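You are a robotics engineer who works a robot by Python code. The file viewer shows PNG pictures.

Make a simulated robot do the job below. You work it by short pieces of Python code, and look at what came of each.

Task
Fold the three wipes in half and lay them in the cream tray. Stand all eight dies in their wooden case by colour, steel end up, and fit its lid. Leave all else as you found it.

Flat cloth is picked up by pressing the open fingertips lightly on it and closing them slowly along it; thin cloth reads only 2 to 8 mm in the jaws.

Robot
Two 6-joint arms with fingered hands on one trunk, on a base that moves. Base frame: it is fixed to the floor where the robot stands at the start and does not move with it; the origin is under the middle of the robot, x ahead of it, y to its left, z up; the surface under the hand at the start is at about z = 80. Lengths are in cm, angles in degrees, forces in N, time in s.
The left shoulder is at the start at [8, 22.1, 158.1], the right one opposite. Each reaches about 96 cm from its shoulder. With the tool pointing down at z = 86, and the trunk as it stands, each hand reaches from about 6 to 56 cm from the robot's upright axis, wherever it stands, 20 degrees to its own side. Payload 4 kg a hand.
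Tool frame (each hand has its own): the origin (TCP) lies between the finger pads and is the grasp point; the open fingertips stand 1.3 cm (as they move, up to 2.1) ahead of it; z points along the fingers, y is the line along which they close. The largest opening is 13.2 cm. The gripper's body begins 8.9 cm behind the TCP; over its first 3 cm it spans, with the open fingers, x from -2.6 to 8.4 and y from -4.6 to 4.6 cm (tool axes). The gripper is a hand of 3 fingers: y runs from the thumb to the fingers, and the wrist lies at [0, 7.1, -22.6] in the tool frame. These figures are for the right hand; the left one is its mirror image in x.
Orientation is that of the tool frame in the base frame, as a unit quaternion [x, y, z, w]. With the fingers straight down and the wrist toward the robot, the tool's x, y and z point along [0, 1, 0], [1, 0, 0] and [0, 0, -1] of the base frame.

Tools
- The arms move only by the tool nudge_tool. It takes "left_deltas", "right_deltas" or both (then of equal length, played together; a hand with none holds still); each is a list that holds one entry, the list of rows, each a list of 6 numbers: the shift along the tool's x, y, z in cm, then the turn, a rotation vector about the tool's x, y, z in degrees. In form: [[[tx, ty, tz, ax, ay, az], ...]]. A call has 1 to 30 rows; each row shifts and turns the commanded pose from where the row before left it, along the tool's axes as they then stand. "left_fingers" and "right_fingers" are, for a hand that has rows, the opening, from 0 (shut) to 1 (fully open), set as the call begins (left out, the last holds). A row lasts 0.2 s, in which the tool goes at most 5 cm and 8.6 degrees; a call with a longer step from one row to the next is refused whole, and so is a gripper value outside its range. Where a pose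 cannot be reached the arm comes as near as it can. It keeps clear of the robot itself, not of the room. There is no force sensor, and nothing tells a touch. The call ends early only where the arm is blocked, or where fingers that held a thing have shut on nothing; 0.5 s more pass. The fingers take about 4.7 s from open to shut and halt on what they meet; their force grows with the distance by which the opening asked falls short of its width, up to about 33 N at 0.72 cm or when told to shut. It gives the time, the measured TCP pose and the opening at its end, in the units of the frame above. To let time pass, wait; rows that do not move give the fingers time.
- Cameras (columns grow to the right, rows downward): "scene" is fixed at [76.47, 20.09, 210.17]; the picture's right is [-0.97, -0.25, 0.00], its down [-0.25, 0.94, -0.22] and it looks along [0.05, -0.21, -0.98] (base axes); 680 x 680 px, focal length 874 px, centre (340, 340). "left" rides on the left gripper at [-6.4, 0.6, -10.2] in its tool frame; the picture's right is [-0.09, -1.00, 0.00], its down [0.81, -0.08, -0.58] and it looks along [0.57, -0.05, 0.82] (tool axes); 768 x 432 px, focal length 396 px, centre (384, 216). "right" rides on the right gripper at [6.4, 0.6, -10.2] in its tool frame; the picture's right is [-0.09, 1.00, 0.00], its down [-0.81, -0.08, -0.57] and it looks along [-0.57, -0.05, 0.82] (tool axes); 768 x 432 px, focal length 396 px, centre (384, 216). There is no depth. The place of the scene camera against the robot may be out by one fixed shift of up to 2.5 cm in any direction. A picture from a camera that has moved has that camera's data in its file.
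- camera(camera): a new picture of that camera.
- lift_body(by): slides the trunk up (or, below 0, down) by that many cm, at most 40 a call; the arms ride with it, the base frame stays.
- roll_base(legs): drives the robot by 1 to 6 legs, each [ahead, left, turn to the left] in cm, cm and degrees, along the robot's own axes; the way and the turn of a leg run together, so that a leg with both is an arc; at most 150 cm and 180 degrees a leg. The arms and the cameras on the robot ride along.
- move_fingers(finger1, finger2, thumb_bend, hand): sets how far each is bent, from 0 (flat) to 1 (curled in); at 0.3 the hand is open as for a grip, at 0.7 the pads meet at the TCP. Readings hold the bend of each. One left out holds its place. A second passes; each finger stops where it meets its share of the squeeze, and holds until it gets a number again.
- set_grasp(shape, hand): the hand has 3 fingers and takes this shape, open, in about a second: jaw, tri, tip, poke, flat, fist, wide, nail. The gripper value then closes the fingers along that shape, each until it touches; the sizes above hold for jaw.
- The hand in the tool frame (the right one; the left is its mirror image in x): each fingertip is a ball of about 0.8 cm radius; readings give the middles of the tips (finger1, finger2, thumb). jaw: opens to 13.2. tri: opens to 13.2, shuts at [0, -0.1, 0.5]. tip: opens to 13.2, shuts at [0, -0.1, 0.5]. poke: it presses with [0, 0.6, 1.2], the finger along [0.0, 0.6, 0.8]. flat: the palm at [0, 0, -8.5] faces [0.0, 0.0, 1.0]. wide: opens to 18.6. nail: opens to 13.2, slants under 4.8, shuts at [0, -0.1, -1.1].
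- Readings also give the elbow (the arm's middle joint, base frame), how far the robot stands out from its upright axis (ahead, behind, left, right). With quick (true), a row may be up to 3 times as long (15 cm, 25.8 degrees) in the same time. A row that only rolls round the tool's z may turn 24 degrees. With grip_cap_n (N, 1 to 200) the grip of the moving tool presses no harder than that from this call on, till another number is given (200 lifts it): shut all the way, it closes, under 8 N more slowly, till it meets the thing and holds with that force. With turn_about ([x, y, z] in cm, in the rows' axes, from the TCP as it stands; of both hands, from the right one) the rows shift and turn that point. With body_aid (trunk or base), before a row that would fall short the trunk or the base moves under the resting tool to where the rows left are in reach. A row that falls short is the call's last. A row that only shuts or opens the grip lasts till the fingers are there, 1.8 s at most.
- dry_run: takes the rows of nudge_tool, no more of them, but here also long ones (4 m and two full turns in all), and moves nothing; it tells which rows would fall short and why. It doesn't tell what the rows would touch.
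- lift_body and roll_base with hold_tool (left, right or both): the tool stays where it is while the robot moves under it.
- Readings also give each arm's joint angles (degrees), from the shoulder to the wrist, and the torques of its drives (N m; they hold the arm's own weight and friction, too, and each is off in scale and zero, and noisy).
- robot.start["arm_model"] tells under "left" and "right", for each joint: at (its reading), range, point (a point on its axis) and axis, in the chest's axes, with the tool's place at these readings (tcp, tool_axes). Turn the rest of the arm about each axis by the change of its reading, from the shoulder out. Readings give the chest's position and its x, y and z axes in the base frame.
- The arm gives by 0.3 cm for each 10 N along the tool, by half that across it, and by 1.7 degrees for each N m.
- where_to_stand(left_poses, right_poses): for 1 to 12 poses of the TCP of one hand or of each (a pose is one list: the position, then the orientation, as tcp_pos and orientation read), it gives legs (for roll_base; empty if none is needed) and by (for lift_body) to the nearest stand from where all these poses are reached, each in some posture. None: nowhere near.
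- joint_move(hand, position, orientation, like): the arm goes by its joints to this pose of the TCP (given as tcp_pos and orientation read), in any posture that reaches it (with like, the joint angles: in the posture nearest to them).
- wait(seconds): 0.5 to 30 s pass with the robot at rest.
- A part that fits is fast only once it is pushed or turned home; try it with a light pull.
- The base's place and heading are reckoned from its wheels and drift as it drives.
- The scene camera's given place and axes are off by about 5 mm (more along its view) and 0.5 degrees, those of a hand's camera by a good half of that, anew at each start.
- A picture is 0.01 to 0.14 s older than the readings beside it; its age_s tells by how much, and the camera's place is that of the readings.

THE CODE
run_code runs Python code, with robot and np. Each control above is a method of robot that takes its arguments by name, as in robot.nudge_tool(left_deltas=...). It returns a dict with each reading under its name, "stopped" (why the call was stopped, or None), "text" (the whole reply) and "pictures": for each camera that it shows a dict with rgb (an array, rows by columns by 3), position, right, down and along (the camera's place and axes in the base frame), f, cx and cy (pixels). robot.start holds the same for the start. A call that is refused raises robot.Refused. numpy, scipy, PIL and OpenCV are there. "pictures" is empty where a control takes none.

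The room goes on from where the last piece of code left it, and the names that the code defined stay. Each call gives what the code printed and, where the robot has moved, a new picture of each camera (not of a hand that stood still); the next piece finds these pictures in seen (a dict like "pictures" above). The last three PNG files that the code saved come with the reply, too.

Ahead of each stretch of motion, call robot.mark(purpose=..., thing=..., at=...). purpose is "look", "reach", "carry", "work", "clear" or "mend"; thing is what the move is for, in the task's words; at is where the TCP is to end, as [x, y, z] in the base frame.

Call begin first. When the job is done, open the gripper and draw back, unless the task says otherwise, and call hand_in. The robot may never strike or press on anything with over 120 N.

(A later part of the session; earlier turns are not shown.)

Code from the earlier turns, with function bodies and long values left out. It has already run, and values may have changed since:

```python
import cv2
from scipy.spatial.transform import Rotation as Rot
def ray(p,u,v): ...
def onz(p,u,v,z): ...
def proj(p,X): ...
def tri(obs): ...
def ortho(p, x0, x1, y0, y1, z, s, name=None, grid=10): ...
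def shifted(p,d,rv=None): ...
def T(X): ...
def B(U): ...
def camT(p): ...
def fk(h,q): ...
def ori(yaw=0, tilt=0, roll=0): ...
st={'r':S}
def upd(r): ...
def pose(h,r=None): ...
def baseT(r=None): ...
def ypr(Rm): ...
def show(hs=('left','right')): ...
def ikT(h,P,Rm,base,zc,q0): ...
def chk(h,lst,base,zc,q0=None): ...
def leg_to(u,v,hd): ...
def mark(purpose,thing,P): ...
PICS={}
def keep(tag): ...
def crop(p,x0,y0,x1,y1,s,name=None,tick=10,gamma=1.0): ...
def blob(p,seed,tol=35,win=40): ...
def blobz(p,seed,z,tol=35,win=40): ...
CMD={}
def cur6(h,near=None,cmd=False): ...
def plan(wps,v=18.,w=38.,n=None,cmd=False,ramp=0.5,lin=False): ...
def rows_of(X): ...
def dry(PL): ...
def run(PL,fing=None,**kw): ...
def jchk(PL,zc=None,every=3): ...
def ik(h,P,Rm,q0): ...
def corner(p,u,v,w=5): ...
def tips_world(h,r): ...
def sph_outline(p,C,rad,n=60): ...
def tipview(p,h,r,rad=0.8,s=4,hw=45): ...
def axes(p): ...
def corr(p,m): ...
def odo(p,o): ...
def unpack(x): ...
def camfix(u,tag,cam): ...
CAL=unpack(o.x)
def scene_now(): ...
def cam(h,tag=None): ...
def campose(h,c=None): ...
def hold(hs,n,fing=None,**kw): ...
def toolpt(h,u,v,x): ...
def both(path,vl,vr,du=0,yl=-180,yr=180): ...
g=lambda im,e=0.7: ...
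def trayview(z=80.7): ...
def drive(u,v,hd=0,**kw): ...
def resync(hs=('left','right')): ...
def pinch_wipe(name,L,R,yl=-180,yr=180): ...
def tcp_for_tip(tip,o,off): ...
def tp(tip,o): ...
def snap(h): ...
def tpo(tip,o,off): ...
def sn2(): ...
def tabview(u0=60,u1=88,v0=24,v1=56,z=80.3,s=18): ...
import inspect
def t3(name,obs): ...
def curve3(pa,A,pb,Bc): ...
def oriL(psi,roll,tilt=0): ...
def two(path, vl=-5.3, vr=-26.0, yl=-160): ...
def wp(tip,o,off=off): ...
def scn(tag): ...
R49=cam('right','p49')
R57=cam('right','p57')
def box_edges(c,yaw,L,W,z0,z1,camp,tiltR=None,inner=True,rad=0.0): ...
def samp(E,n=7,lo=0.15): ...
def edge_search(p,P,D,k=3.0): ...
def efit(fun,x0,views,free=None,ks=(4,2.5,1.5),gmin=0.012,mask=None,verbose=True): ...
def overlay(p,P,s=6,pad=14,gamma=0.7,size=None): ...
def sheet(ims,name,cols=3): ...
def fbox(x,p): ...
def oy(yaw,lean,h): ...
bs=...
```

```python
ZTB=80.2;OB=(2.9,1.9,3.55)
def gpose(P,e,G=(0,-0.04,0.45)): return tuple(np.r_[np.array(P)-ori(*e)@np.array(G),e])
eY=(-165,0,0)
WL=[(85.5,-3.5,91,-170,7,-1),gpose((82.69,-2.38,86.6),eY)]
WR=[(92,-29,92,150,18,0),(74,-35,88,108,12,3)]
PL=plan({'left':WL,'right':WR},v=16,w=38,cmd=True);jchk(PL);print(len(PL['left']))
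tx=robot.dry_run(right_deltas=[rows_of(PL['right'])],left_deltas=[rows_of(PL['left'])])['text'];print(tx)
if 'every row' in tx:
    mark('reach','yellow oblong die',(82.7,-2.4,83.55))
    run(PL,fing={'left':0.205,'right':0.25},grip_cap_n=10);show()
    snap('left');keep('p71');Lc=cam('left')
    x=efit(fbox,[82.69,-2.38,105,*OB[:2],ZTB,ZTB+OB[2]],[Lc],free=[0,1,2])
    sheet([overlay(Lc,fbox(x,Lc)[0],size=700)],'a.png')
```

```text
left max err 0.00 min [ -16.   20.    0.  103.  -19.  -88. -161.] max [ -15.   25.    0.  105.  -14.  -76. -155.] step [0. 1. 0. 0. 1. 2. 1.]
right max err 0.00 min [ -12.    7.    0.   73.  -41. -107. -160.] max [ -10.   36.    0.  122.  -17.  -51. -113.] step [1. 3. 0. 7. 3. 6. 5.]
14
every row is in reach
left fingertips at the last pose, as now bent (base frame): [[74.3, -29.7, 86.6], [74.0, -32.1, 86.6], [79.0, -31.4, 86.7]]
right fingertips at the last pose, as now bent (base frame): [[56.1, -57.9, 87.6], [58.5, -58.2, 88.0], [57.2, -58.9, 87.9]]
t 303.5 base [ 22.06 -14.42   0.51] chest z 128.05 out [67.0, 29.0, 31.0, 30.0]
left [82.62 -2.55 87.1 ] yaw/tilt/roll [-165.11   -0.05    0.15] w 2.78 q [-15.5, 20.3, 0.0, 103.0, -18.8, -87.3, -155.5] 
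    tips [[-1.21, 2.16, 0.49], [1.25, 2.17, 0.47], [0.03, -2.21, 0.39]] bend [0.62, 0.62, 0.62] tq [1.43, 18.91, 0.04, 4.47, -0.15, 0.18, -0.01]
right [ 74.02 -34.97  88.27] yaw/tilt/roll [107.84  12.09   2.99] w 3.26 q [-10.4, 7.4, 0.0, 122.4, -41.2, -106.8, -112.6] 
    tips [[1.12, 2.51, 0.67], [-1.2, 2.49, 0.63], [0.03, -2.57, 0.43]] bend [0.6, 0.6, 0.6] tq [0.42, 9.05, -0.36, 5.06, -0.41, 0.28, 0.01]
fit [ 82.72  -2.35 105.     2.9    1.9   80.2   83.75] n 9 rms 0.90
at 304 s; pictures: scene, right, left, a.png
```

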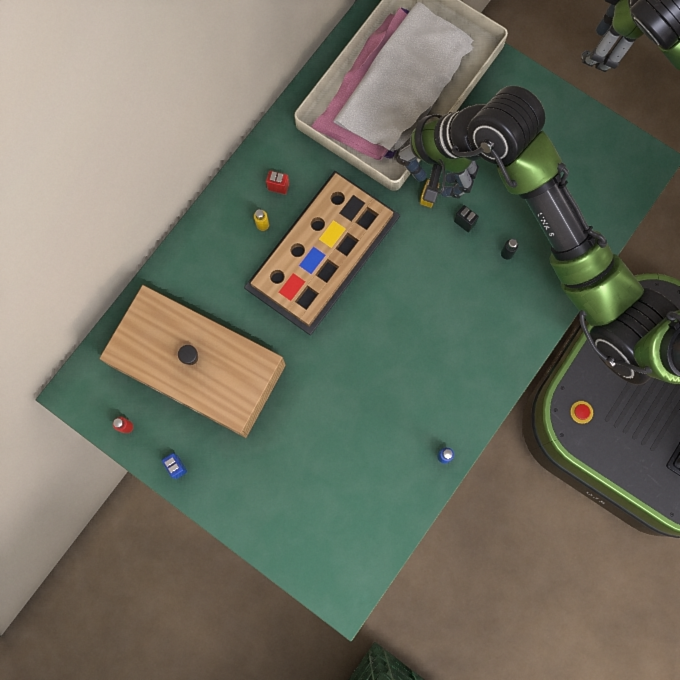

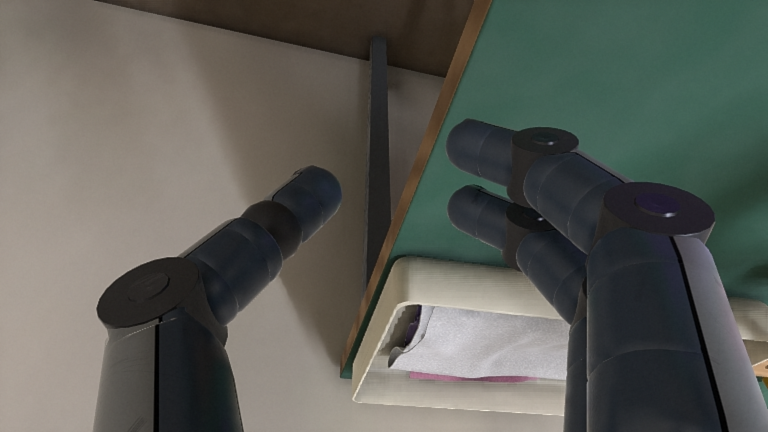

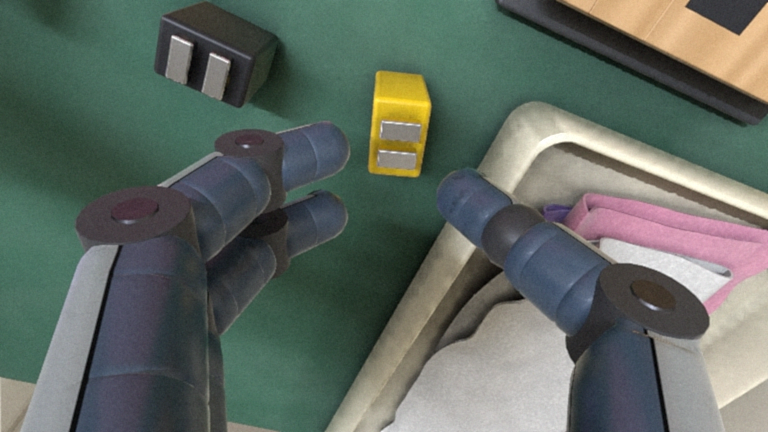

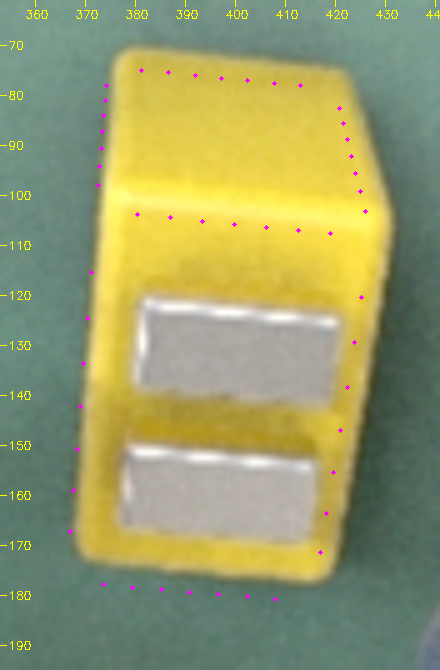

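```python
def fsil(x,p): return samp(box_edges(x[:2],x[2],x[3],x[4],x[5],x[6],p['position'],inner=False))
x=efit(fsil,[82.72,-2.2,105,*OB[:2],ZTB,ZTB+OB[2]],[Lc],free=[0,1,2],ks=(9,6,3,2))
x2=efit(fsil,x,[Lc],free=[0,1,2,3,4,6],ks=(3,2))
xb=efit(fsil,[75.79,-1.85,-3,*OB[:2],ZTB,ZTB+OB[2]],[Lc],free=[0,1,2],ks=(9,6,3,2))
xb2=efit(fsil,xb,[Lc],free=[0,1,2,3,4,6],ks=(3,2))
sheet([overlay(Lc,fsil(x,Lc)[0],size=560),overlay(Lc,fsil(xb,Lc)[0],size=560)],'a.png')
print(campose('left')[0],ypr(campose('left')[1]),CMD['left'][0],CAL)
```

```text
fit [ 82.74  -2.16 103.73   2.9    1.9   80.2   83.75] n 38 rms 0.51
fit [ 82.73  -2.09 104.65   2.74   1.94  80.2   84.01] n 42 rms 0.20
fit [75.91 -1.95 -4.93  2.9   1.9  80.2  83.75] n 39 rms 0.60
fit [75.92 -1.92 -5.34  2.88  1.81 80.2  83.82] n 41 rms 0.30
[82.62 -2.56 87.12] [-165.09   -0.02    0.24] [82.65 -2.39 87.05] {'left': array([-0.21, -0.06,  0.33,  0.04, -0.05, -0.3 ]), 'right': array([-0.3 ,  0.18, -0.25,  0.09,  0.09,  0.07]), 'scene': array([ 0.49,  2.38, -0.46, -0.05, -0.69,  0.09]), 'odo': array([-0.16, -0.14, -0.36]), 'zt': np.float64(80.27504178561315), 'zc': np.float64(82.58726654620686), 'pts': array([[ 90.88,  17.45],
       [ 90.73,   7.04],
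       [ 90.96,  22.66],
       [ 90.81,  12.26],
       [ 81.1 ,  25.95],
       [ 80.26,   1.09],
       [ 55.92,  26.9 ],
       [ 55.08,   2.22],
       [ 80.13,  -3.05],
       [ 80.45, -27.88],
       [ 54.95,  -3.21],
       [ 55.29, -27.82],
       [ 53.97,  59.34],
       [ 52.95, -30.95],
       [ 81.9 ,  54.94],
       [ 80.12,  30.12],
       [ 56.89,  56.85]])}
at 304 s; pictures: a.png
```

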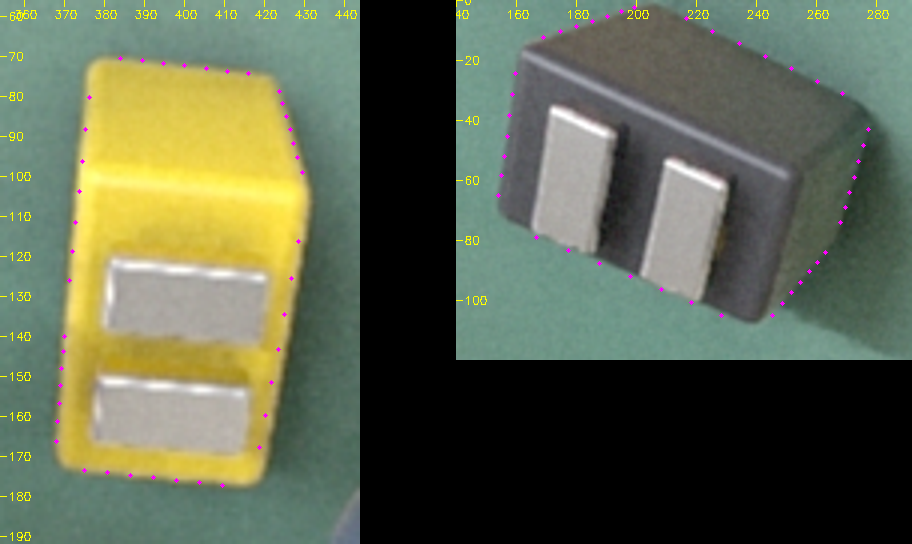

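```python
def frb(x,p,tiltR=None):
    r=0.15;E=box_edges(x[:2],x[2],x[3]-2*r,x[4]-2*r,x[5]+r,x[6]-r,p['position'],inner=False,tiltR=tiltR)
    P,D=samp(E,lo=0.1);m=np.mean([(a+b)/2 for a,b in E],0);n=np.cross(D,P-p['position']);n/=np.linalg.norm(n,axis=1,keepdims=True)
    n*=np.sign(((P-m)*n).sum(1))[:,None];return P+r*n,D
xs=efit(frb,[82.74,-2.16,104.3,2.95,1.95,ZTB,83.85],[Lc],free=[0,1,2,3,4,6],ks=(3,2))
xs2=efit(frb,[75.9,-1.95,-5,2.95,1.95,ZTB,83.85],[Lc],free=[0,1,2,3,4,6],ks=(3,2))
xs3=efit(frb,[82.69,-2.38,105,2.95,1.95,ZTB,83.85],[R49,R57],free=[0,1,2,3,4,6],ks=(3,2))
resync(('left',))
eY=(-165.6,0,0)
PL=plan({'left':[gpose((82.74,-2.16,85.4),eY),gpose((82.74,-2.16,83.1),eY)]},v=5,w=20,cmd=True)
run(PL);show(('left',));snap('left');keep('p72');Lc=cam('left')
x=efit(frb,[82.74,-2.16,104.4,2.95,1.95,ZTB,83.85],[Lc],free=[0,1,2],ks=(5,3,2))
p_,R_=campose('left');print('die in tool',R_.T@(np.array([x[0],x[1],83.1])-p_),p_,ypr(R_))
sheet([overlay(Lc,frb(x,Lc)[0],size=800,pad=70)],'a.png')
```

```text
fit [ 82.76  -2.13 104.65   2.91   1.99  80.2   83.89] n 42 rms 0.17
fit [75.91 -1.93 -5.19  2.95  1.92 80.2  83.81] n 41 rms 0.36
fit [ 82.71  -2.4  106.22   2.87   1.95  80.2   83.97] n 83 rms 0.34
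t 305.3 base [ 22.06 -14.42   0.51] chest z 128.05 out [67.0, 29.0, 31.0, 30.0]
left [82.65 -2.16 83.5 ] yaw/tilt/roll [-165.59    0.15   -0.21] w 2.78 q [-14.7, 17.7, 0.0, 100.3, -18.0, -81.7, -154.5] 
    tips [[-1.21, 2.16, 0.49], [1.25, 2.17, 0.47], [0.03, -2.21, 0.39]] bend [0.62, 0.62, 0.62] tq [1.58, 17.6, -0.01, 4.5, -0.12, 0.3, 0.0]
fit [ 82.75  -2.11 103.82   2.95   1.95  80.2   83.85] n 42 rms 0.65
die in tool [-0.02 -0.1   0.42] [82.66 -2.16 83.52] [-165.6     0.17   -0.15]
at 305 s; pictures: scene, left, a.png
```

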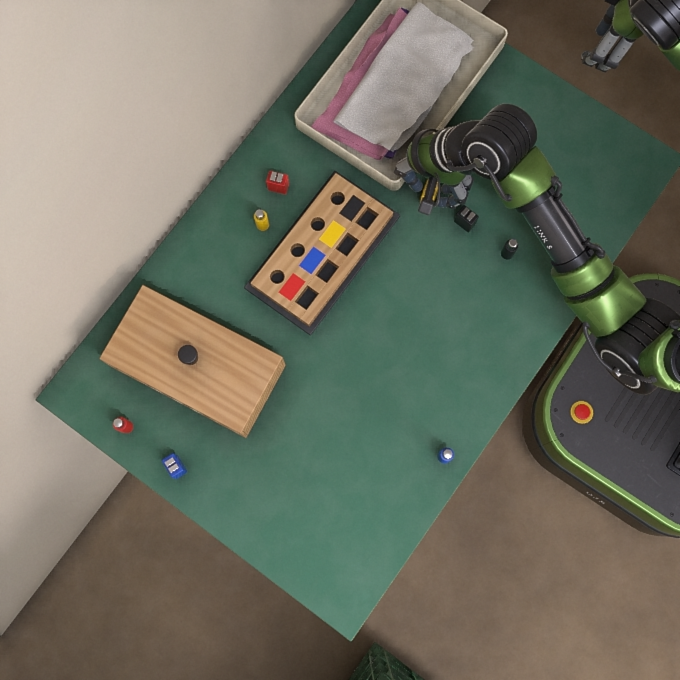

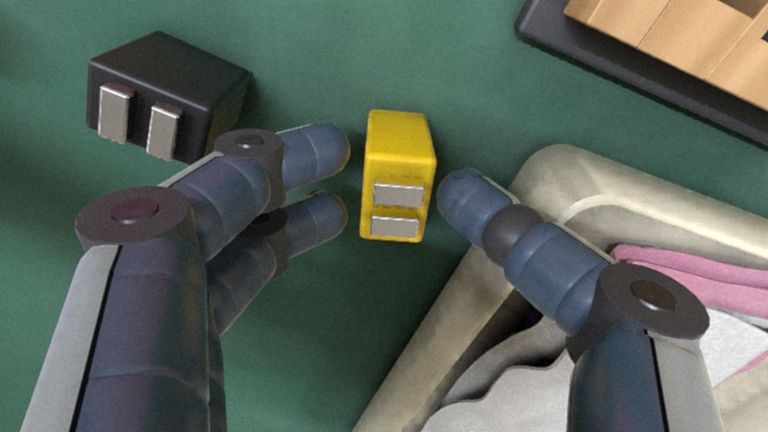

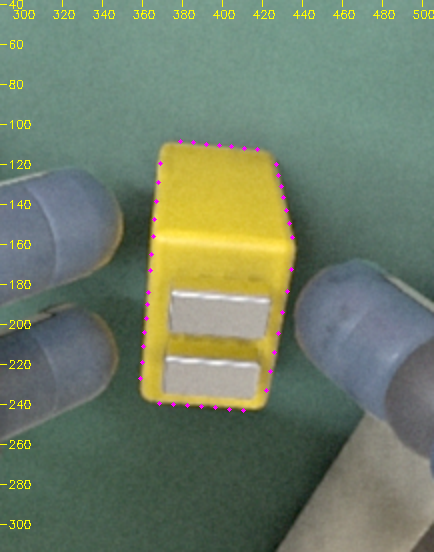

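```python
def close(h,dy=0.0,dx=0.0,cap=12,n=4):
    r=upd(robot.nudge_tool(**{h+'_deltas':[[[dx,dy,0,0,0,0]]+[[0,0,0,0,0,0]]*(n-1)],h+'_fingers':0.0},grip_cap_n=cap))
    p,Rm=CMD[h];CMD[h]=(p+Rm@np.array([dx,dy,0]),Rm);return r
def frb6(x,p,dims=(2.93,1.97,3.67)):
    # x: bottom centre u,v,z, yaw, tilt about u, tilt about v
    return frb([x[0],x[1],x[3],dims[0],dims[1],x[2],x[2]+dims[2]],p,tiltR=Rot.from_euler('xy',x[4:6],degrees=True).as_matrix())
r=close('left',dy=-0.07);print(r['stopped']);show(('left',));snap('left');keep('p73');Lc=cam('left')
def fmask(h,r):
    p,Rm=campose(h);T_=np.array(r[h+'_fingertips'])@Rm.T+p
    def m(c,y):
        w=np.ones(len(y))
        for t in T_:
            d=np.linalg.norm(t-c['position']);w*=np.linalg.norm(y-proj(c,t),axis=1)>c['f']*0.98/d
        return w
    return m
x=efit(frb6,[82.75,-2.11,ZTB,104.3,0,0],[Lc],free=[0,1,3,4,5],ks=(5,3,2),mask=fmask('left',st['r']))
sheet([overlay(Lc,frb6(x,Lc)[0],size=800,pad=70)],'a.png')
```

```text
None
t 307.0 base [ 22.07 -14.43   0.51] chest z 128.05 out [67.0, 29.0, 31.0, 30.0]
left [82.75 -2.17 83.52] yaw/tilt/roll [-165.59    0.15   -0.21] w 1.63 q [-14.7, 17.9, 0.0, 100.1, -18.0, -81.6, -154.5] 
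    tips [[-1.19, 1.6, 0.46], [1.17, 1.6, 0.49], [0.01, -1.63, 0.42]] bend [0.65, 0.65, 0.65] tq [1.54, 18.25, -0.04, 4.56, -0.26, 0.14, -0.02]
fit [ 82.81  -2.21  80.2  102.94  -1.25  -1.23] n 25 rms 0.46
at 307 s; pictures: scene, left, a.png
```

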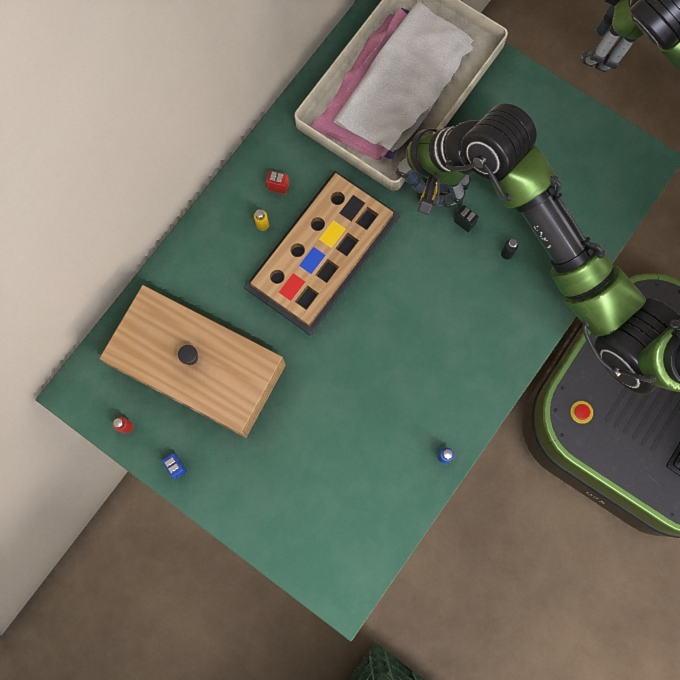

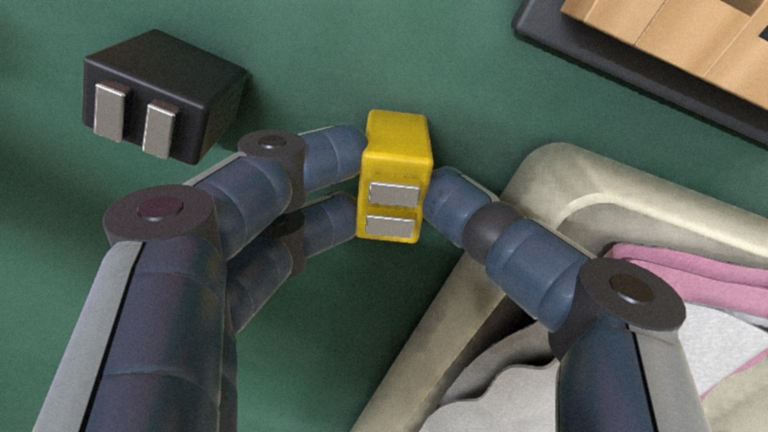

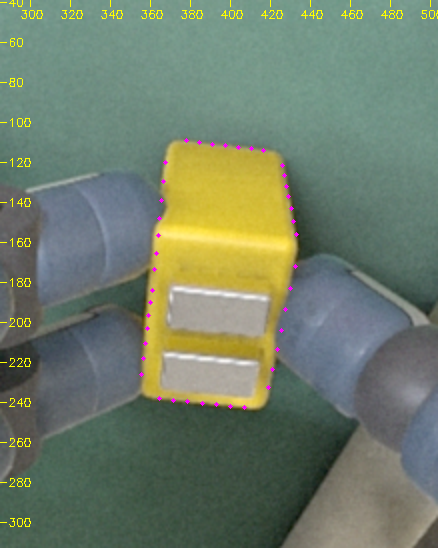

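```python
chk('right',[((76,-21,94.3),(108,12,3))],(24,17,0),134.05)
chk('left',[((84.7,12,89.5),(-166,0,0))],(24,-0.3,0),134.05,np.array(st['r']['left_joint angles']))
chk('left',[((84.7,12,89.5),(-166,0,0))],(24,17,0),134.05,np.array(st['r']['left_joint angles']))
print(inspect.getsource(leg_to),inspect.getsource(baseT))
```

```text
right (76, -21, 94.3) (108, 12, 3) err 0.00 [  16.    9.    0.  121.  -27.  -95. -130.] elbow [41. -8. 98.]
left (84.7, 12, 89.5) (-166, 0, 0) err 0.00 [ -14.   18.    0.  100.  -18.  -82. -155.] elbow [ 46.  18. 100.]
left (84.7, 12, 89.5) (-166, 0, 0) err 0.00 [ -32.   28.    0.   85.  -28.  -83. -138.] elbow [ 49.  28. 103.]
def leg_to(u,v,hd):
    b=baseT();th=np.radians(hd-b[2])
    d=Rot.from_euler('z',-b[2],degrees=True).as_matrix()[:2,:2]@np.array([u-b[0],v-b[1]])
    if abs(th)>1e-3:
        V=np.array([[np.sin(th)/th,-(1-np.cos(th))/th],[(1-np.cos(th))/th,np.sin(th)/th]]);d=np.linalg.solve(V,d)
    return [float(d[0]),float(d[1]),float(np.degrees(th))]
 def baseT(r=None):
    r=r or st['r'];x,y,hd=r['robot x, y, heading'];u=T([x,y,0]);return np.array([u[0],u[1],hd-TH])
at 307 s; pictures: none, as the robot has not moved
```

```python
mark('carry','yellow oblong die',(88.3,11.9,84.4))
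r=upd(robot.lift_body(by=6));print(r['stopped'])
r=upd(robot.roll_base(legs=[leg_to(24,-0.3,0)]));print(r['stopped'],baseT())
if not r['stopped']:
    r=upd(robot.roll_base(legs=[leg_to(24,17,0)],hold_tool='both'));print(r['stopped'])
show()
snap('left');snap('right');snap('scene');keep('p74');resync()
for h in CMD:print(h,CMD[h][0],ypr(CMD[h][1]))
```

```text
None
None [24.03 -0.73  0.11]
None
t 314.9 base [24.1  16.93 -0.19] chest z 134.07 out [67.0, 29.0, 32.0, 46.0]
left [84.79 11.06 89.47] yaw/tilt/roll [-166.24    0.15   -0.21] w 1.65 q [-33.0, 28.4, 0.0, 83.6, -28.2, -82.7, -136.8] 
    tips [[-1.19, 1.6, 0.46], [1.17, 1.6, 0.49], [0.01, -1.63, 0.42]] bend [0.65, 0.65, 0.65] tq [1.19, 23.51, -0.09, 4.74, -0.54, 0.25, 0.03]
right [ 75.78 -21.62  94.22] yaw/tilt/roll [107.25  12.     2.89] w 3.26 q [16.5, 8.6, 0.0, 120.7, -27.2, -94.7, -129.8] 
    tips [[1.12, 2.51, 0.67], [-1.2, 2.49, 0.63], [0.03, -2.57, 0.43]] bend [0.6, 0.6, 0.6] tq [0.43, 9.3, -0.94, 5.36, -0.43, 0.41, -0.06]
left [84.78 11.04 89.5 ] [-166.14    0.17   -0.13]
right [ 75.84 -21.73  94.12] [107.36  12.04   2.99]
at 315 s; pictures: scene, right, left
```

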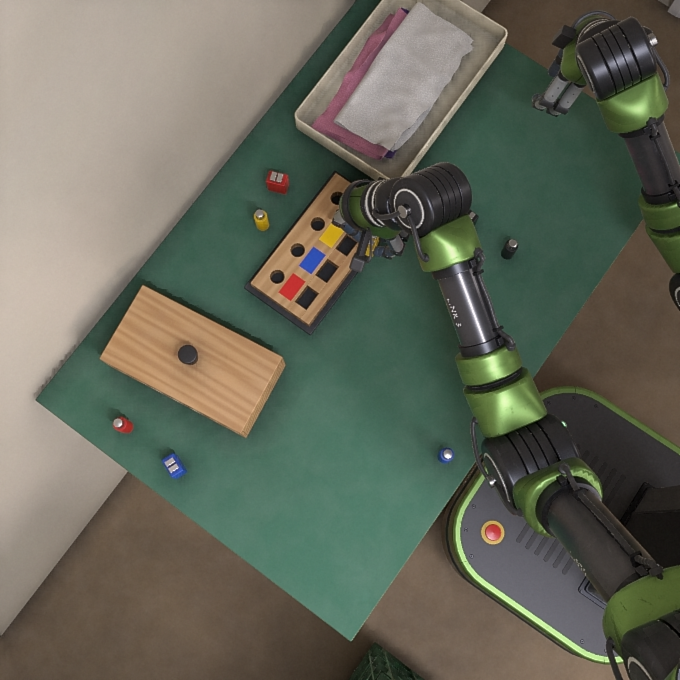

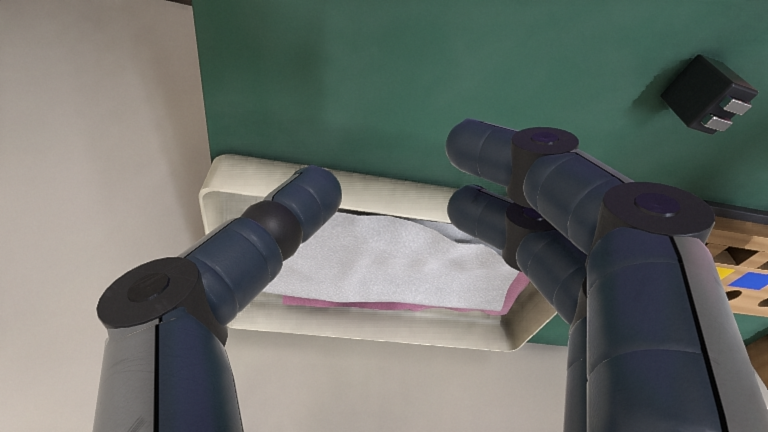

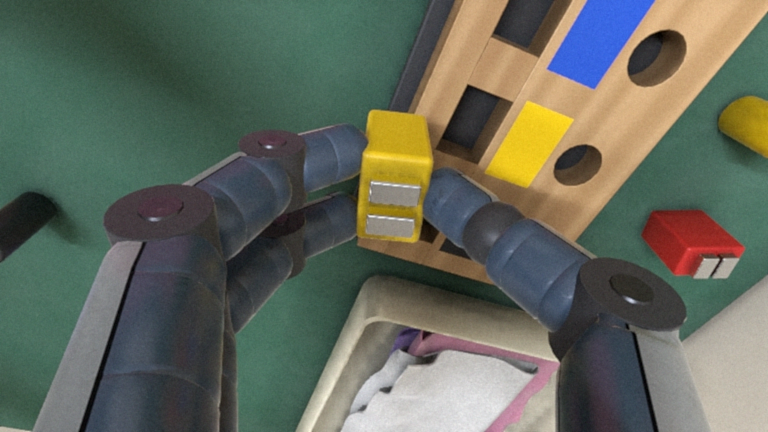

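```python
L74=cam('left');R74=cam('right')
ortho(L74,84,98,2,21,82.6,55,'a.png',1)
```

```text
at 315 s; pictures: a.png
```

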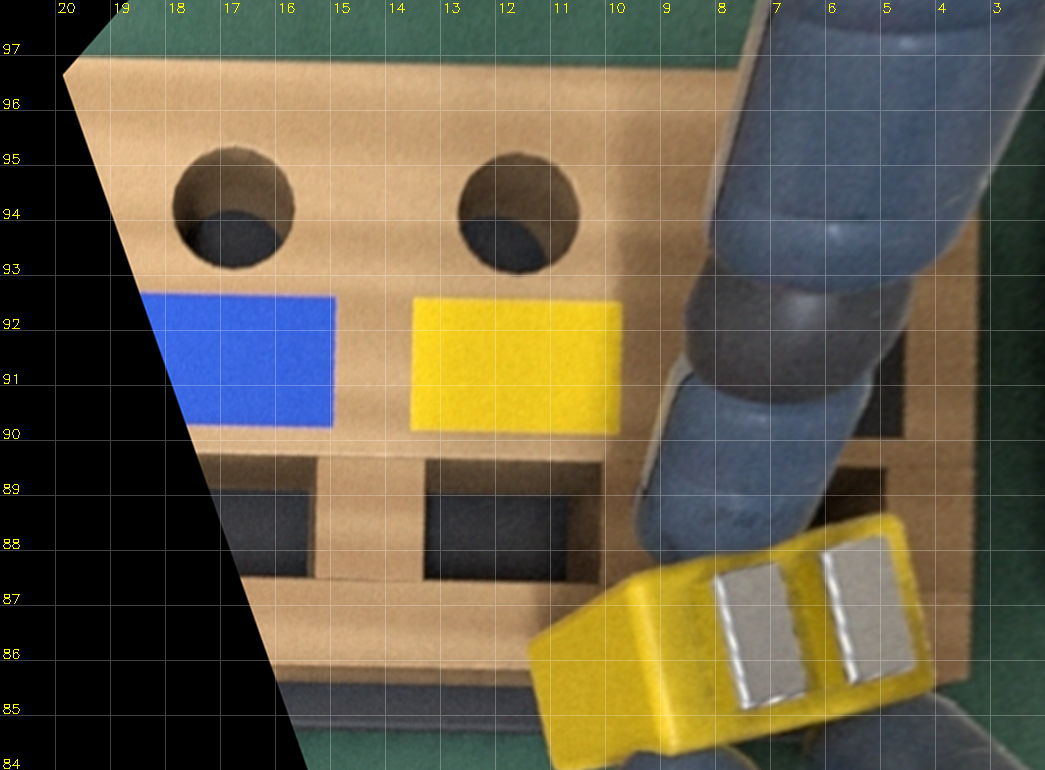

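```python
COLS=dict(black=-7.8,yellow=-2.6,blue=2.6,red=7.8)
def cpt(x,a,b,dz=0.):
    a=np.asarray(a,float);b=np.asarray(b,float);c,s=np.cos(np.radians(x[2])),np.sin(np.radians(x[2]))
    return np.stack([x[0]+a*c-b*s,x[1]+a*s+b*c,x[3]+dz+0*a],-1)
def rect(x,a0,b0,ha,hb,dz=0.):
    C=cpt(x,a0+np.array([-1,1,1,-1])*ha,b0+np.array([-1,-1,1,1])*hb,dz);return [(C[i],C[(i+1)%4]) for i in range(4)]
def mkcase(skip=(),block=False):
    def f(x,p):
        E=[];Pc=[];Dc=[]
        for k,b0 in COLS.items():
            b0=b0*x[4]/5.2
            if k+'O' not in skip:E+=rect(x,-x[5],b0,1.1,1.6)
            if k+'P' not in skip:E+=rect(x,0,b0,1.2,1.9,0.02)
            if k+'R' not in skip:
                t=np.linspace(0,2*np.pi,20,endpoint=False);Pc.append(cpt(x,x[5]+1.1*np.cos(t),b0+1.1*np.sin(t)));Dc.append(cpt(x,-np.sin(t),np.cos(t))-cpt(x,0*t,0*t))
        P,D=samp(E,5)
        if block:
            P2,D2=samp(rect(x,0,0,x[6],x[7]),14,0.04);Pc.append(P2);Dc.append(D2)
        return np.vstack([P]+Pc),np.vstack([D]+Dc)
    return f
HP=[[(372,118),(300,126),(270,122),(232,136),(178,178),(150,177),(97,210),(97,245),(60,432),(245,432),(243,338),(310,278),(310,262),(372,238)],
    [(415,215),(462,260),(487,280),(543,338),(556,432),(722,432),(678,332),(694,305),(664,267),(620,250),(592,252),(524,210),(507,194),(450,160),(415,160)],
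    [(362,102),(436,106),(442,170),(426,250),(350,246),(354,150)]]
def hmask(h,die=True,grow=0):
    M=np.zeros((432,768),np.uint8)
    for pl in HP[:3 if die else 2]:
        a=np.array(pl)
        if h=='right':a=np.c_[768-a[:,0],a[:,1]]
        cv2.fillPoly(M,[a.astype(np.int32)],1)
    if grow:M=cv2.dilate(M,np.ones((5,2*grow+1),np.uint8))
    return lambda c,y:1.0-M[np.clip(y[:,1].astype(int),0,431),np.clip(y[:,0].astype(int),0,767)]
fc=mkcase(block=True)
xc=efit(fc,[91.38,14.22,-1.2,82.6,5.2,2.8,5.5,10.95],[L74],free=[0,1,2,4,5,6,7],mask=hmask('left'))
xc2=efit(fc,np.r_[xc[:4],5.2,2.8,xc[6:]],[L74],free=[0,1,2,3,6,7],mask=hmask('left'))
xo=efit(mkcase(block=True),[91.05,14.45,-0.8,82.6,5.2,2.8,5.5,10.95],[R57],free=[0,1,2,4,5,6,7],mask=hmask('right',grow=8))
def vis(p,P): x=proj(p,P);return P[(x[:,0]>0)&(x[:,0]<768)&(x[:,1]>0)&(x[:,1]<432)&((P-p['position'])@p['along']>0)]
sheet([overlay(L74,vis(L74,fc(xc2,L74)[0]),size=1100,gamma=1)],'a.png')
# die in hand
def inhand(h,fun,x0,free,ks=(5,3,2),name='b.png'):
    c=cam(h);x=efit(fun,x0,[c],free=free,ks=ks,mask=fmask(h,st['r']));sheet([overlay(c,fun(x,c)[0],size=600,pad=40)],name);return x
def rel(h,x,tag=None):
    p,Rm=campose(h,PICS[tag][h] if tag else None);Rd=Rot.from_euler('xy',x[4:6],degrees=True).as_matrix()@Rot.from_euler('z',x[3],degrees=True).as_matrix()
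    return Rm.T@(x[:3]-p),Rm.T@Rd
DIM=(2.96,1.98,3.66)
fo=lambda x,p:frb6(x,p,DIM)
for tag in ('p72','p73'):
    c=cam('left',tag);x=efit(fo,[82.75,-2.11,ZTB,104.3,0,0],[c],free=[0,1,3,5],ks=(5,3,2),mask=fmask('left',st['r']) if 0 else None);t_,R_=rel('left',x,tag);print(tag,t_,Rot.from_matrix(R_).as_euler('xyz',degrees=True))
p_,Rm=campose('left');x0=np.r_[p_+Rm@t_,103.7,0,0]
x=inhand('left',fo,x0,[0,1,3,5]);print(rel('left',x)[0])
```

```text
fit [91.37 14.22 -1.13 82.6   5.18  2.79  5.48 10.96] n 128 rms 0.30
fit [91.39 14.21 -1.13 82.57  5.2   2.8   5.5  10.98] n 128 rms 0.31
fit [91.2  14.53 -1.01 82.6   5.19  2.81  5.51 10.99] n 98 rms 0.23
fit [ 82.74  -2.12  80.2  104.49   0.     0.28] n 42 rms 0.65
p72 [-0.03 -0.08  3.32] [-179.6     0.26  179.91]
fit [ 82.75  -2.22  80.2  102.91   0.     0.27] n 28 rms 0.80
p73 [0.01 0.01 3.34] [-179.59    0.27 -178.52]
fit [ 84.83  11.04  86.17 103.22   0.    -0.47] n 21 rms 0.95
[-0.   -0.04  3.34]
at 315 s; pictures: a.png, b.png
```

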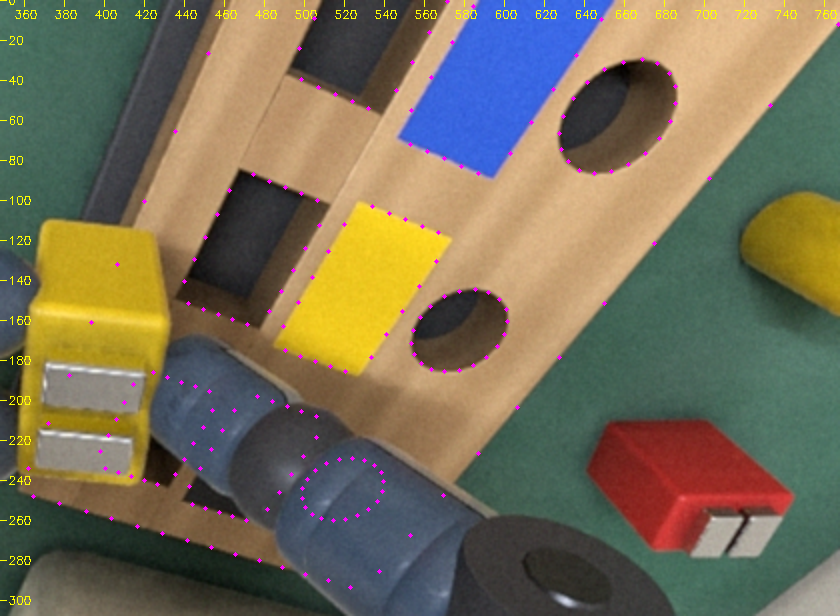

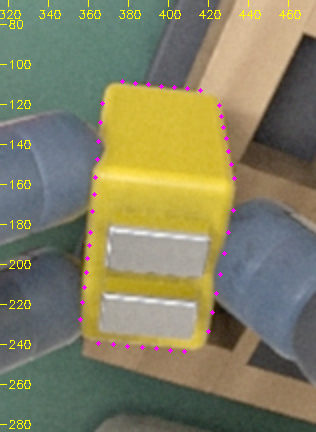

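```python
L71=cam('left','p71');L72=cam('left','p72')
def frbr(x,p,tiltR=None):
    r=x[7];E=box_edges(x[:2],x[2],x[3]-2*r,x[4]-2*r,x[5]+r,x[6]-r,p['position'],inner=False,tiltR=tiltR)
    P,D=samp(E,lo=0.1);m=np.mean([(a+b)/2 for a,b in E],0);n=np.cross(D,P-p['position']);n/=np.linalg.norm(n,axis=1,keepdims=True)
    n*=np.sign(((P-m)*n).sum(1))[:,None];return P+r*n,D
for c in (L71,L72): efit(frbr,[82.75,-2.12,104.5,3,2,80.2,83.8,0.2],[c],free=[0,1,2,3,4,6],ks=(4,3,2))
for rr in (0.15,0.2,0.25): efit(frbr,[82.75,-2.12,104.5,3,2,80.2,83.8,rr],[L71,L72],free=[0,1,2,3,4,5,6],ks=(4,3,2))
for rr in (0.15,0.2,0.25): efit(frbr,[75.9,-1.95,-5,3,2,80.2,83.8,rr],[L71,L72],free=[0,1,2,3,4,5,6],ks=(4,3,2),mask=hmask('left',False,12))
crop(L72,345,95,455,255,6,'a.png',10,1.0)
```

```text
fit [ 82.77  -2.14 104.62   2.96   2.    80.2   83.84   0.2 ] n 42 rms 0.16
fit [ 82.76  -2.14 104.72   2.99   2.02  80.2   83.78   0.2 ] n 42 rms 0.22
fit [ 82.79  -2.21 104.73   2.97   2.02  80.02  83.67   0.15] n 84 rms 0.23
fit [ 82.79  -2.2  104.7    3.     2.03  80.05  83.69   0.2 ] n 84 rms 0.22
fit [ 82.8   -2.2  104.61   3.04   2.04  80.04  83.69   0.25] n 84 rms 0.21
fit [75.84 -2.02 -5.26  3.    1.95 79.93 83.58  0.15] n 74 rms 0.33
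fit [75.84 -2.01 -5.24  3.02  1.98 79.96 83.6   0.2 ] n 73 rms 0.24
fit [75.84 -2.01 -5.18  3.04  2.01 79.97 83.61  0.25] n 73 rms 0.29
at 315 s; pictures: a.png
```

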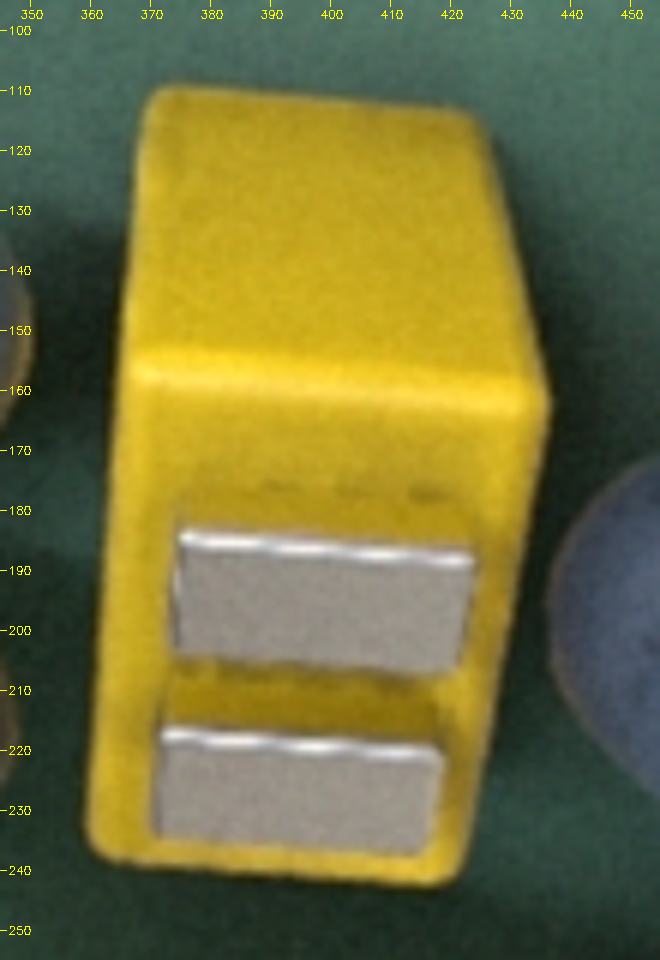

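```python
ZTB=80.12
def fo(x,p): return frbr([x[0],x[1],x[3],3.0,2.01,x[2],x[2]+3.62,0.2],p,tiltR=Rot.from_euler('xy',x[4:6],degrees=True).as_matrix())
def fmask(h,r=None):
    r=r or st['r'];p,Rm=campose(h);T_=np.array(r[h+'_fingertips'])@Rm.T+p;T_=T_[[int(np.argmax((T_-p)@Rm[:,0]*(1 if h=='right' else -1))),2]]
    def m(c,y):
        w=np.ones(len(y))
        for t in T_:
            d=np.linalg.norm(t-c['position']);w*=np.linalg.norm(y-proj(c,t),axis=1)>c['f']*0.95/d
        return w
    return m
c=cam('left','p72');x=efit(fo,[82.77,-2.16,ZTB,104.6,0,0],[c],free=[0,1,3]);t_,R_=rel('left',x,'p72');print(t_)
p_,Rm=campose('left');x0=np.r_[p_+Rm@np.array([t_[0],-0.02,t_[2]]),104,0,0]
x=inhand('left',fo,x0,[0,1,3,4,5]);print(rel('left',x)[0])
x=inhand('left',fo,x0,[0,1,3,5]);HELD={'left':rel('left',x)};print(HELD['left'][0])
CASE=xc2.copy()
def hole(col,kind): return cpt(CASE,-2.8 if kind=='O' else 2.8,COLS[col])
def place(h,col,kind,dz,near,dyaw=None):
    """TCP pose that puts the held die's bottom dz over the block top, upright"""
    t_,R_=HELD[h];best=None
    for k in (0,180):
        Rd=Rot.from_euler('z',(CASE[2]+90+k) if dyaw is None else dyaw,degrees=True).as_matrix();Rt=Rd@R_.T;e=np.array(ypr(Rt));e[0]+=360*np.round((near-e[0])/360)
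        if best is None or abs(e[0]-near)<abs(best[3]-near):best=np.r_[hole(col,kind)+[0,0,dz]-Rt@t_,e]
    return tuple(best)
W=[place('left','yellow','O',2.2,-181),place('left','yellow','O',0.6,-181)];print(np.round(W,2))
PL=plan({'left':W},v=7,w=25,cmd=True);jchk(PL)
```

```text
fit [ 82.78  -2.17  80.12 104.47   0.     0.  ] n 42 rms 0.29
[ 0.03 -0.11  3.4 ]
fit [ 84.84  10.97  86.1  102.41  -0.97  -0.4 ] n 31 rms 0.47
[ 0.07 -0.04  3.4 ]
fit [ 84.85  10.99  86.1  102.38   0.    -0.36] n 31 rms 0.56
[ 0.05 -0.05  3.4 ]
[[  88.51   11.72   88.17 -179.64   -0.21   -0.08]
 [  88.51   11.72   86.57 -179.64   -0.21   -0.08]]
left max err 0.00 min [ -33.   28.    0.   76.  -28.  -83. -150.] max [ -29.   31.    0.   84.  -19.  -71. -137.] step [1. 1. 0. 2. 3. 3. 5.]
at 315 s; pictures: b.png
```

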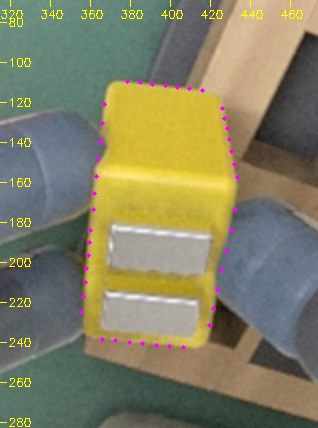

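```python
def refit_case(h,skip=(),grow=2,free=(0,1,2),name='a.png',ks=(5,3,2)):
    global CASE
    c=cam(h);f=mkcase(skip,block=True);CASE=efit(f,CASE,[c],free=list(free),ks=ks,mask=hmask(h,True,grow));return c,f
def diepose(h):
    p,Rm=campose(h);t_,R_=HELD[h];Rd=Rm@R_;e=Rot.from_matrix(Rd).as_euler('zxy',degrees=True);return np.r_[p+Rm@t_,e]
mark('carry','yellow oblong die',(88.5,11.7,84.4))
run(PL);snap('left');keep('p75');resync(('left',))
c,f=refit_case('left')
d=diepose('left');print('die',d,'hole',hole('yellow','O'),'err',d[:2]-hole('yellow','O')[:2])
sheet([overlay(c,vis(c,f(CASE,c)[0]),size=1500,gamma=1)],'a.png');crop(c,320,60,480,200,6,'b.png',10,0.9)
```

```text
fit [91.39 14.19 -1.14 82.57  5.2   2.8   5.5  10.98] n 103 rms 0.44
die [88.5  11.7  83.13 89.04  0.02 -0.06] hole [88.54 11.65 82.57] err [-0.04  0.05]
at 317 s; pictures: scene, left, a.png, b.png
```

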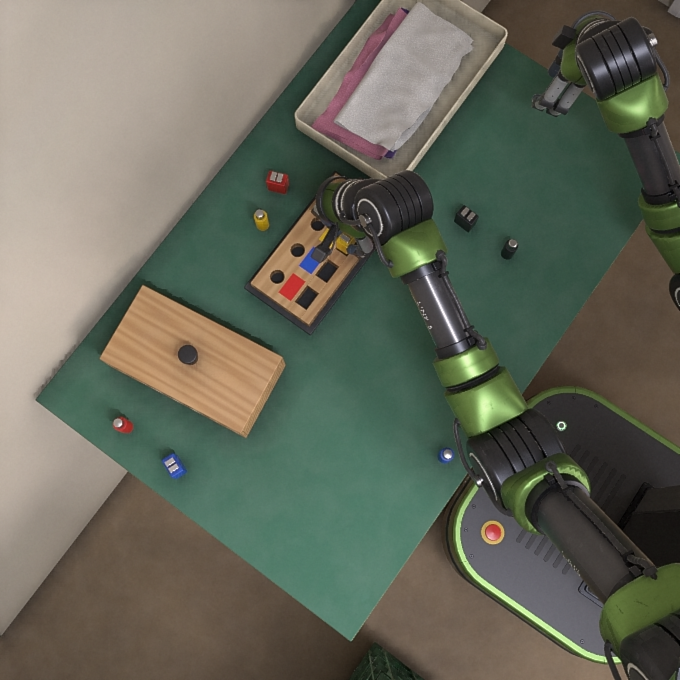

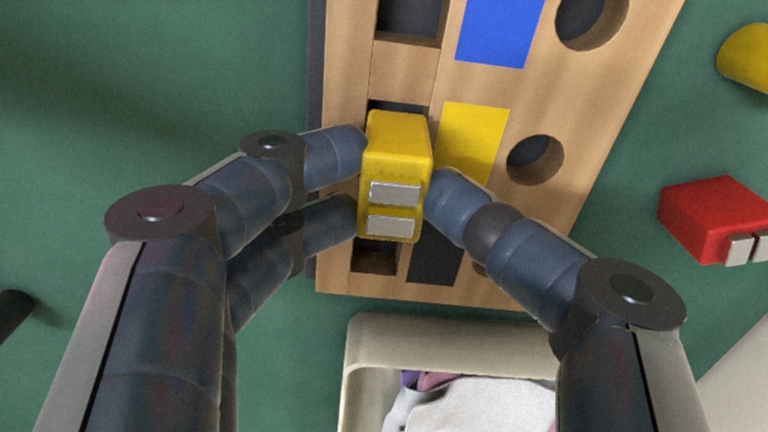

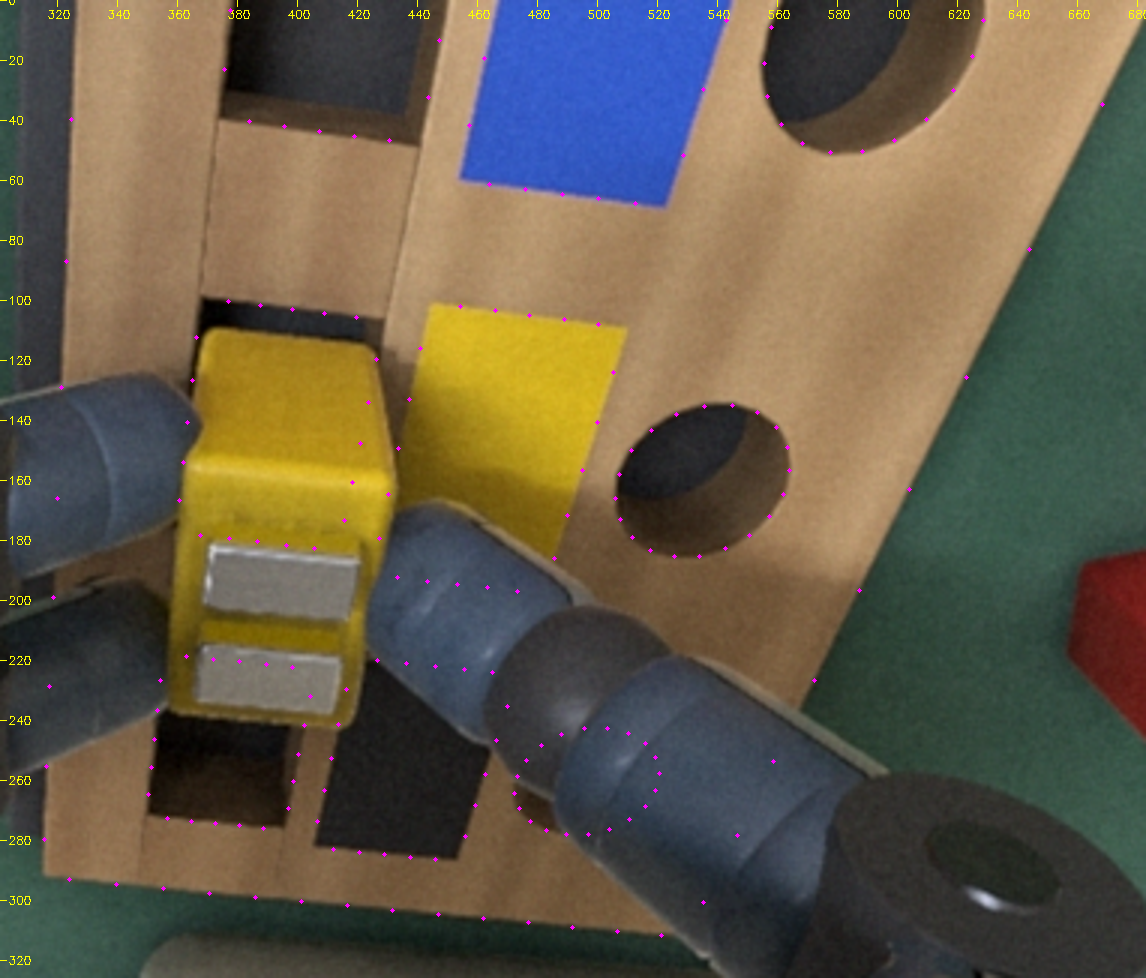

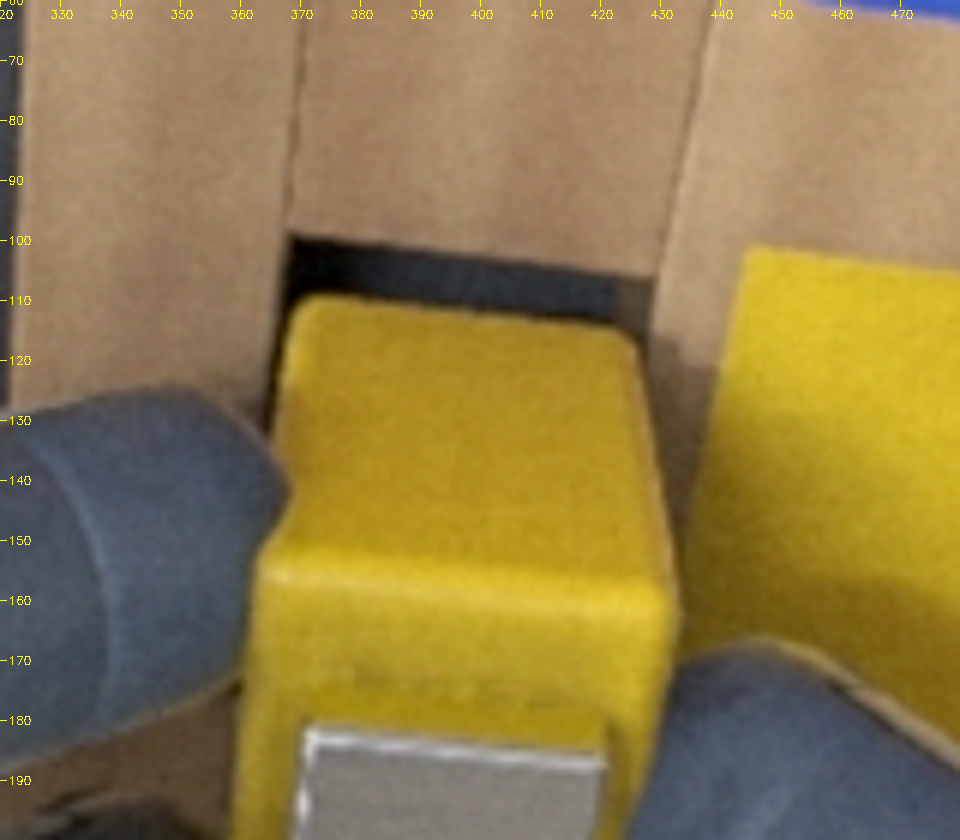

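```python
def slip(h,ref,box=(372,175,418,240)):
    x0,y0,x1,y1=box
    if h=='right':x0,x1=768-x1,768-x0
    G_=lambda im:cv2.GaussianBlur(cv2.cvtColor(im,cv2.COLOR_RGB2GRAY).astype(np.float32),(0,0),0.8)
    res=cv2.matchTemplate(G_(seen[h]['rgb'])[y0-25:y1+25,x0-25:x1+25],G_(ref)[y0:y1,x0:x1],cv2.TM_CCOEFF_NORMED);j,i=np.unravel_index(res.argmax(),res.shape)
    return int(i-25),int(j-25),round(float(res.max()),2)
def insert(h,col,kind,near,depth=1.55,dyaw=None,box=(372,175,418,240)):
    ref=seen[h]['rgb'].copy();resync((h,))
    PL=plan({h:[place(h,col,kind,0.25,near,dyaw),place(h,col,kind,-depth,near,dyaw)]},v=2.5,w=10,cmd=True,lin=True,ramp=0.4)
    r=run(PL);snap(h);s=slip(h,ref,box);print('stopped',r['stopped'],'slip',s,'die',diepose(h),'hole',hole(col,kind))
    return (not r['stopped']) and max(abs(s[0]),abs(s[1]))<=3
ok=insert('left','yellow','O',-181);keep('p76');print(ok)
crop(cam('left'),300,60,500,260,5,'b.png',10,0.9)
```

```text
stopped None slip (0, 0, 0.98) die [88.6  11.64 81.05 88.55  0.09  0.03] hole [88.54 11.65 82.57]
True
at 319 s; pictures: scene, left, b.png
```

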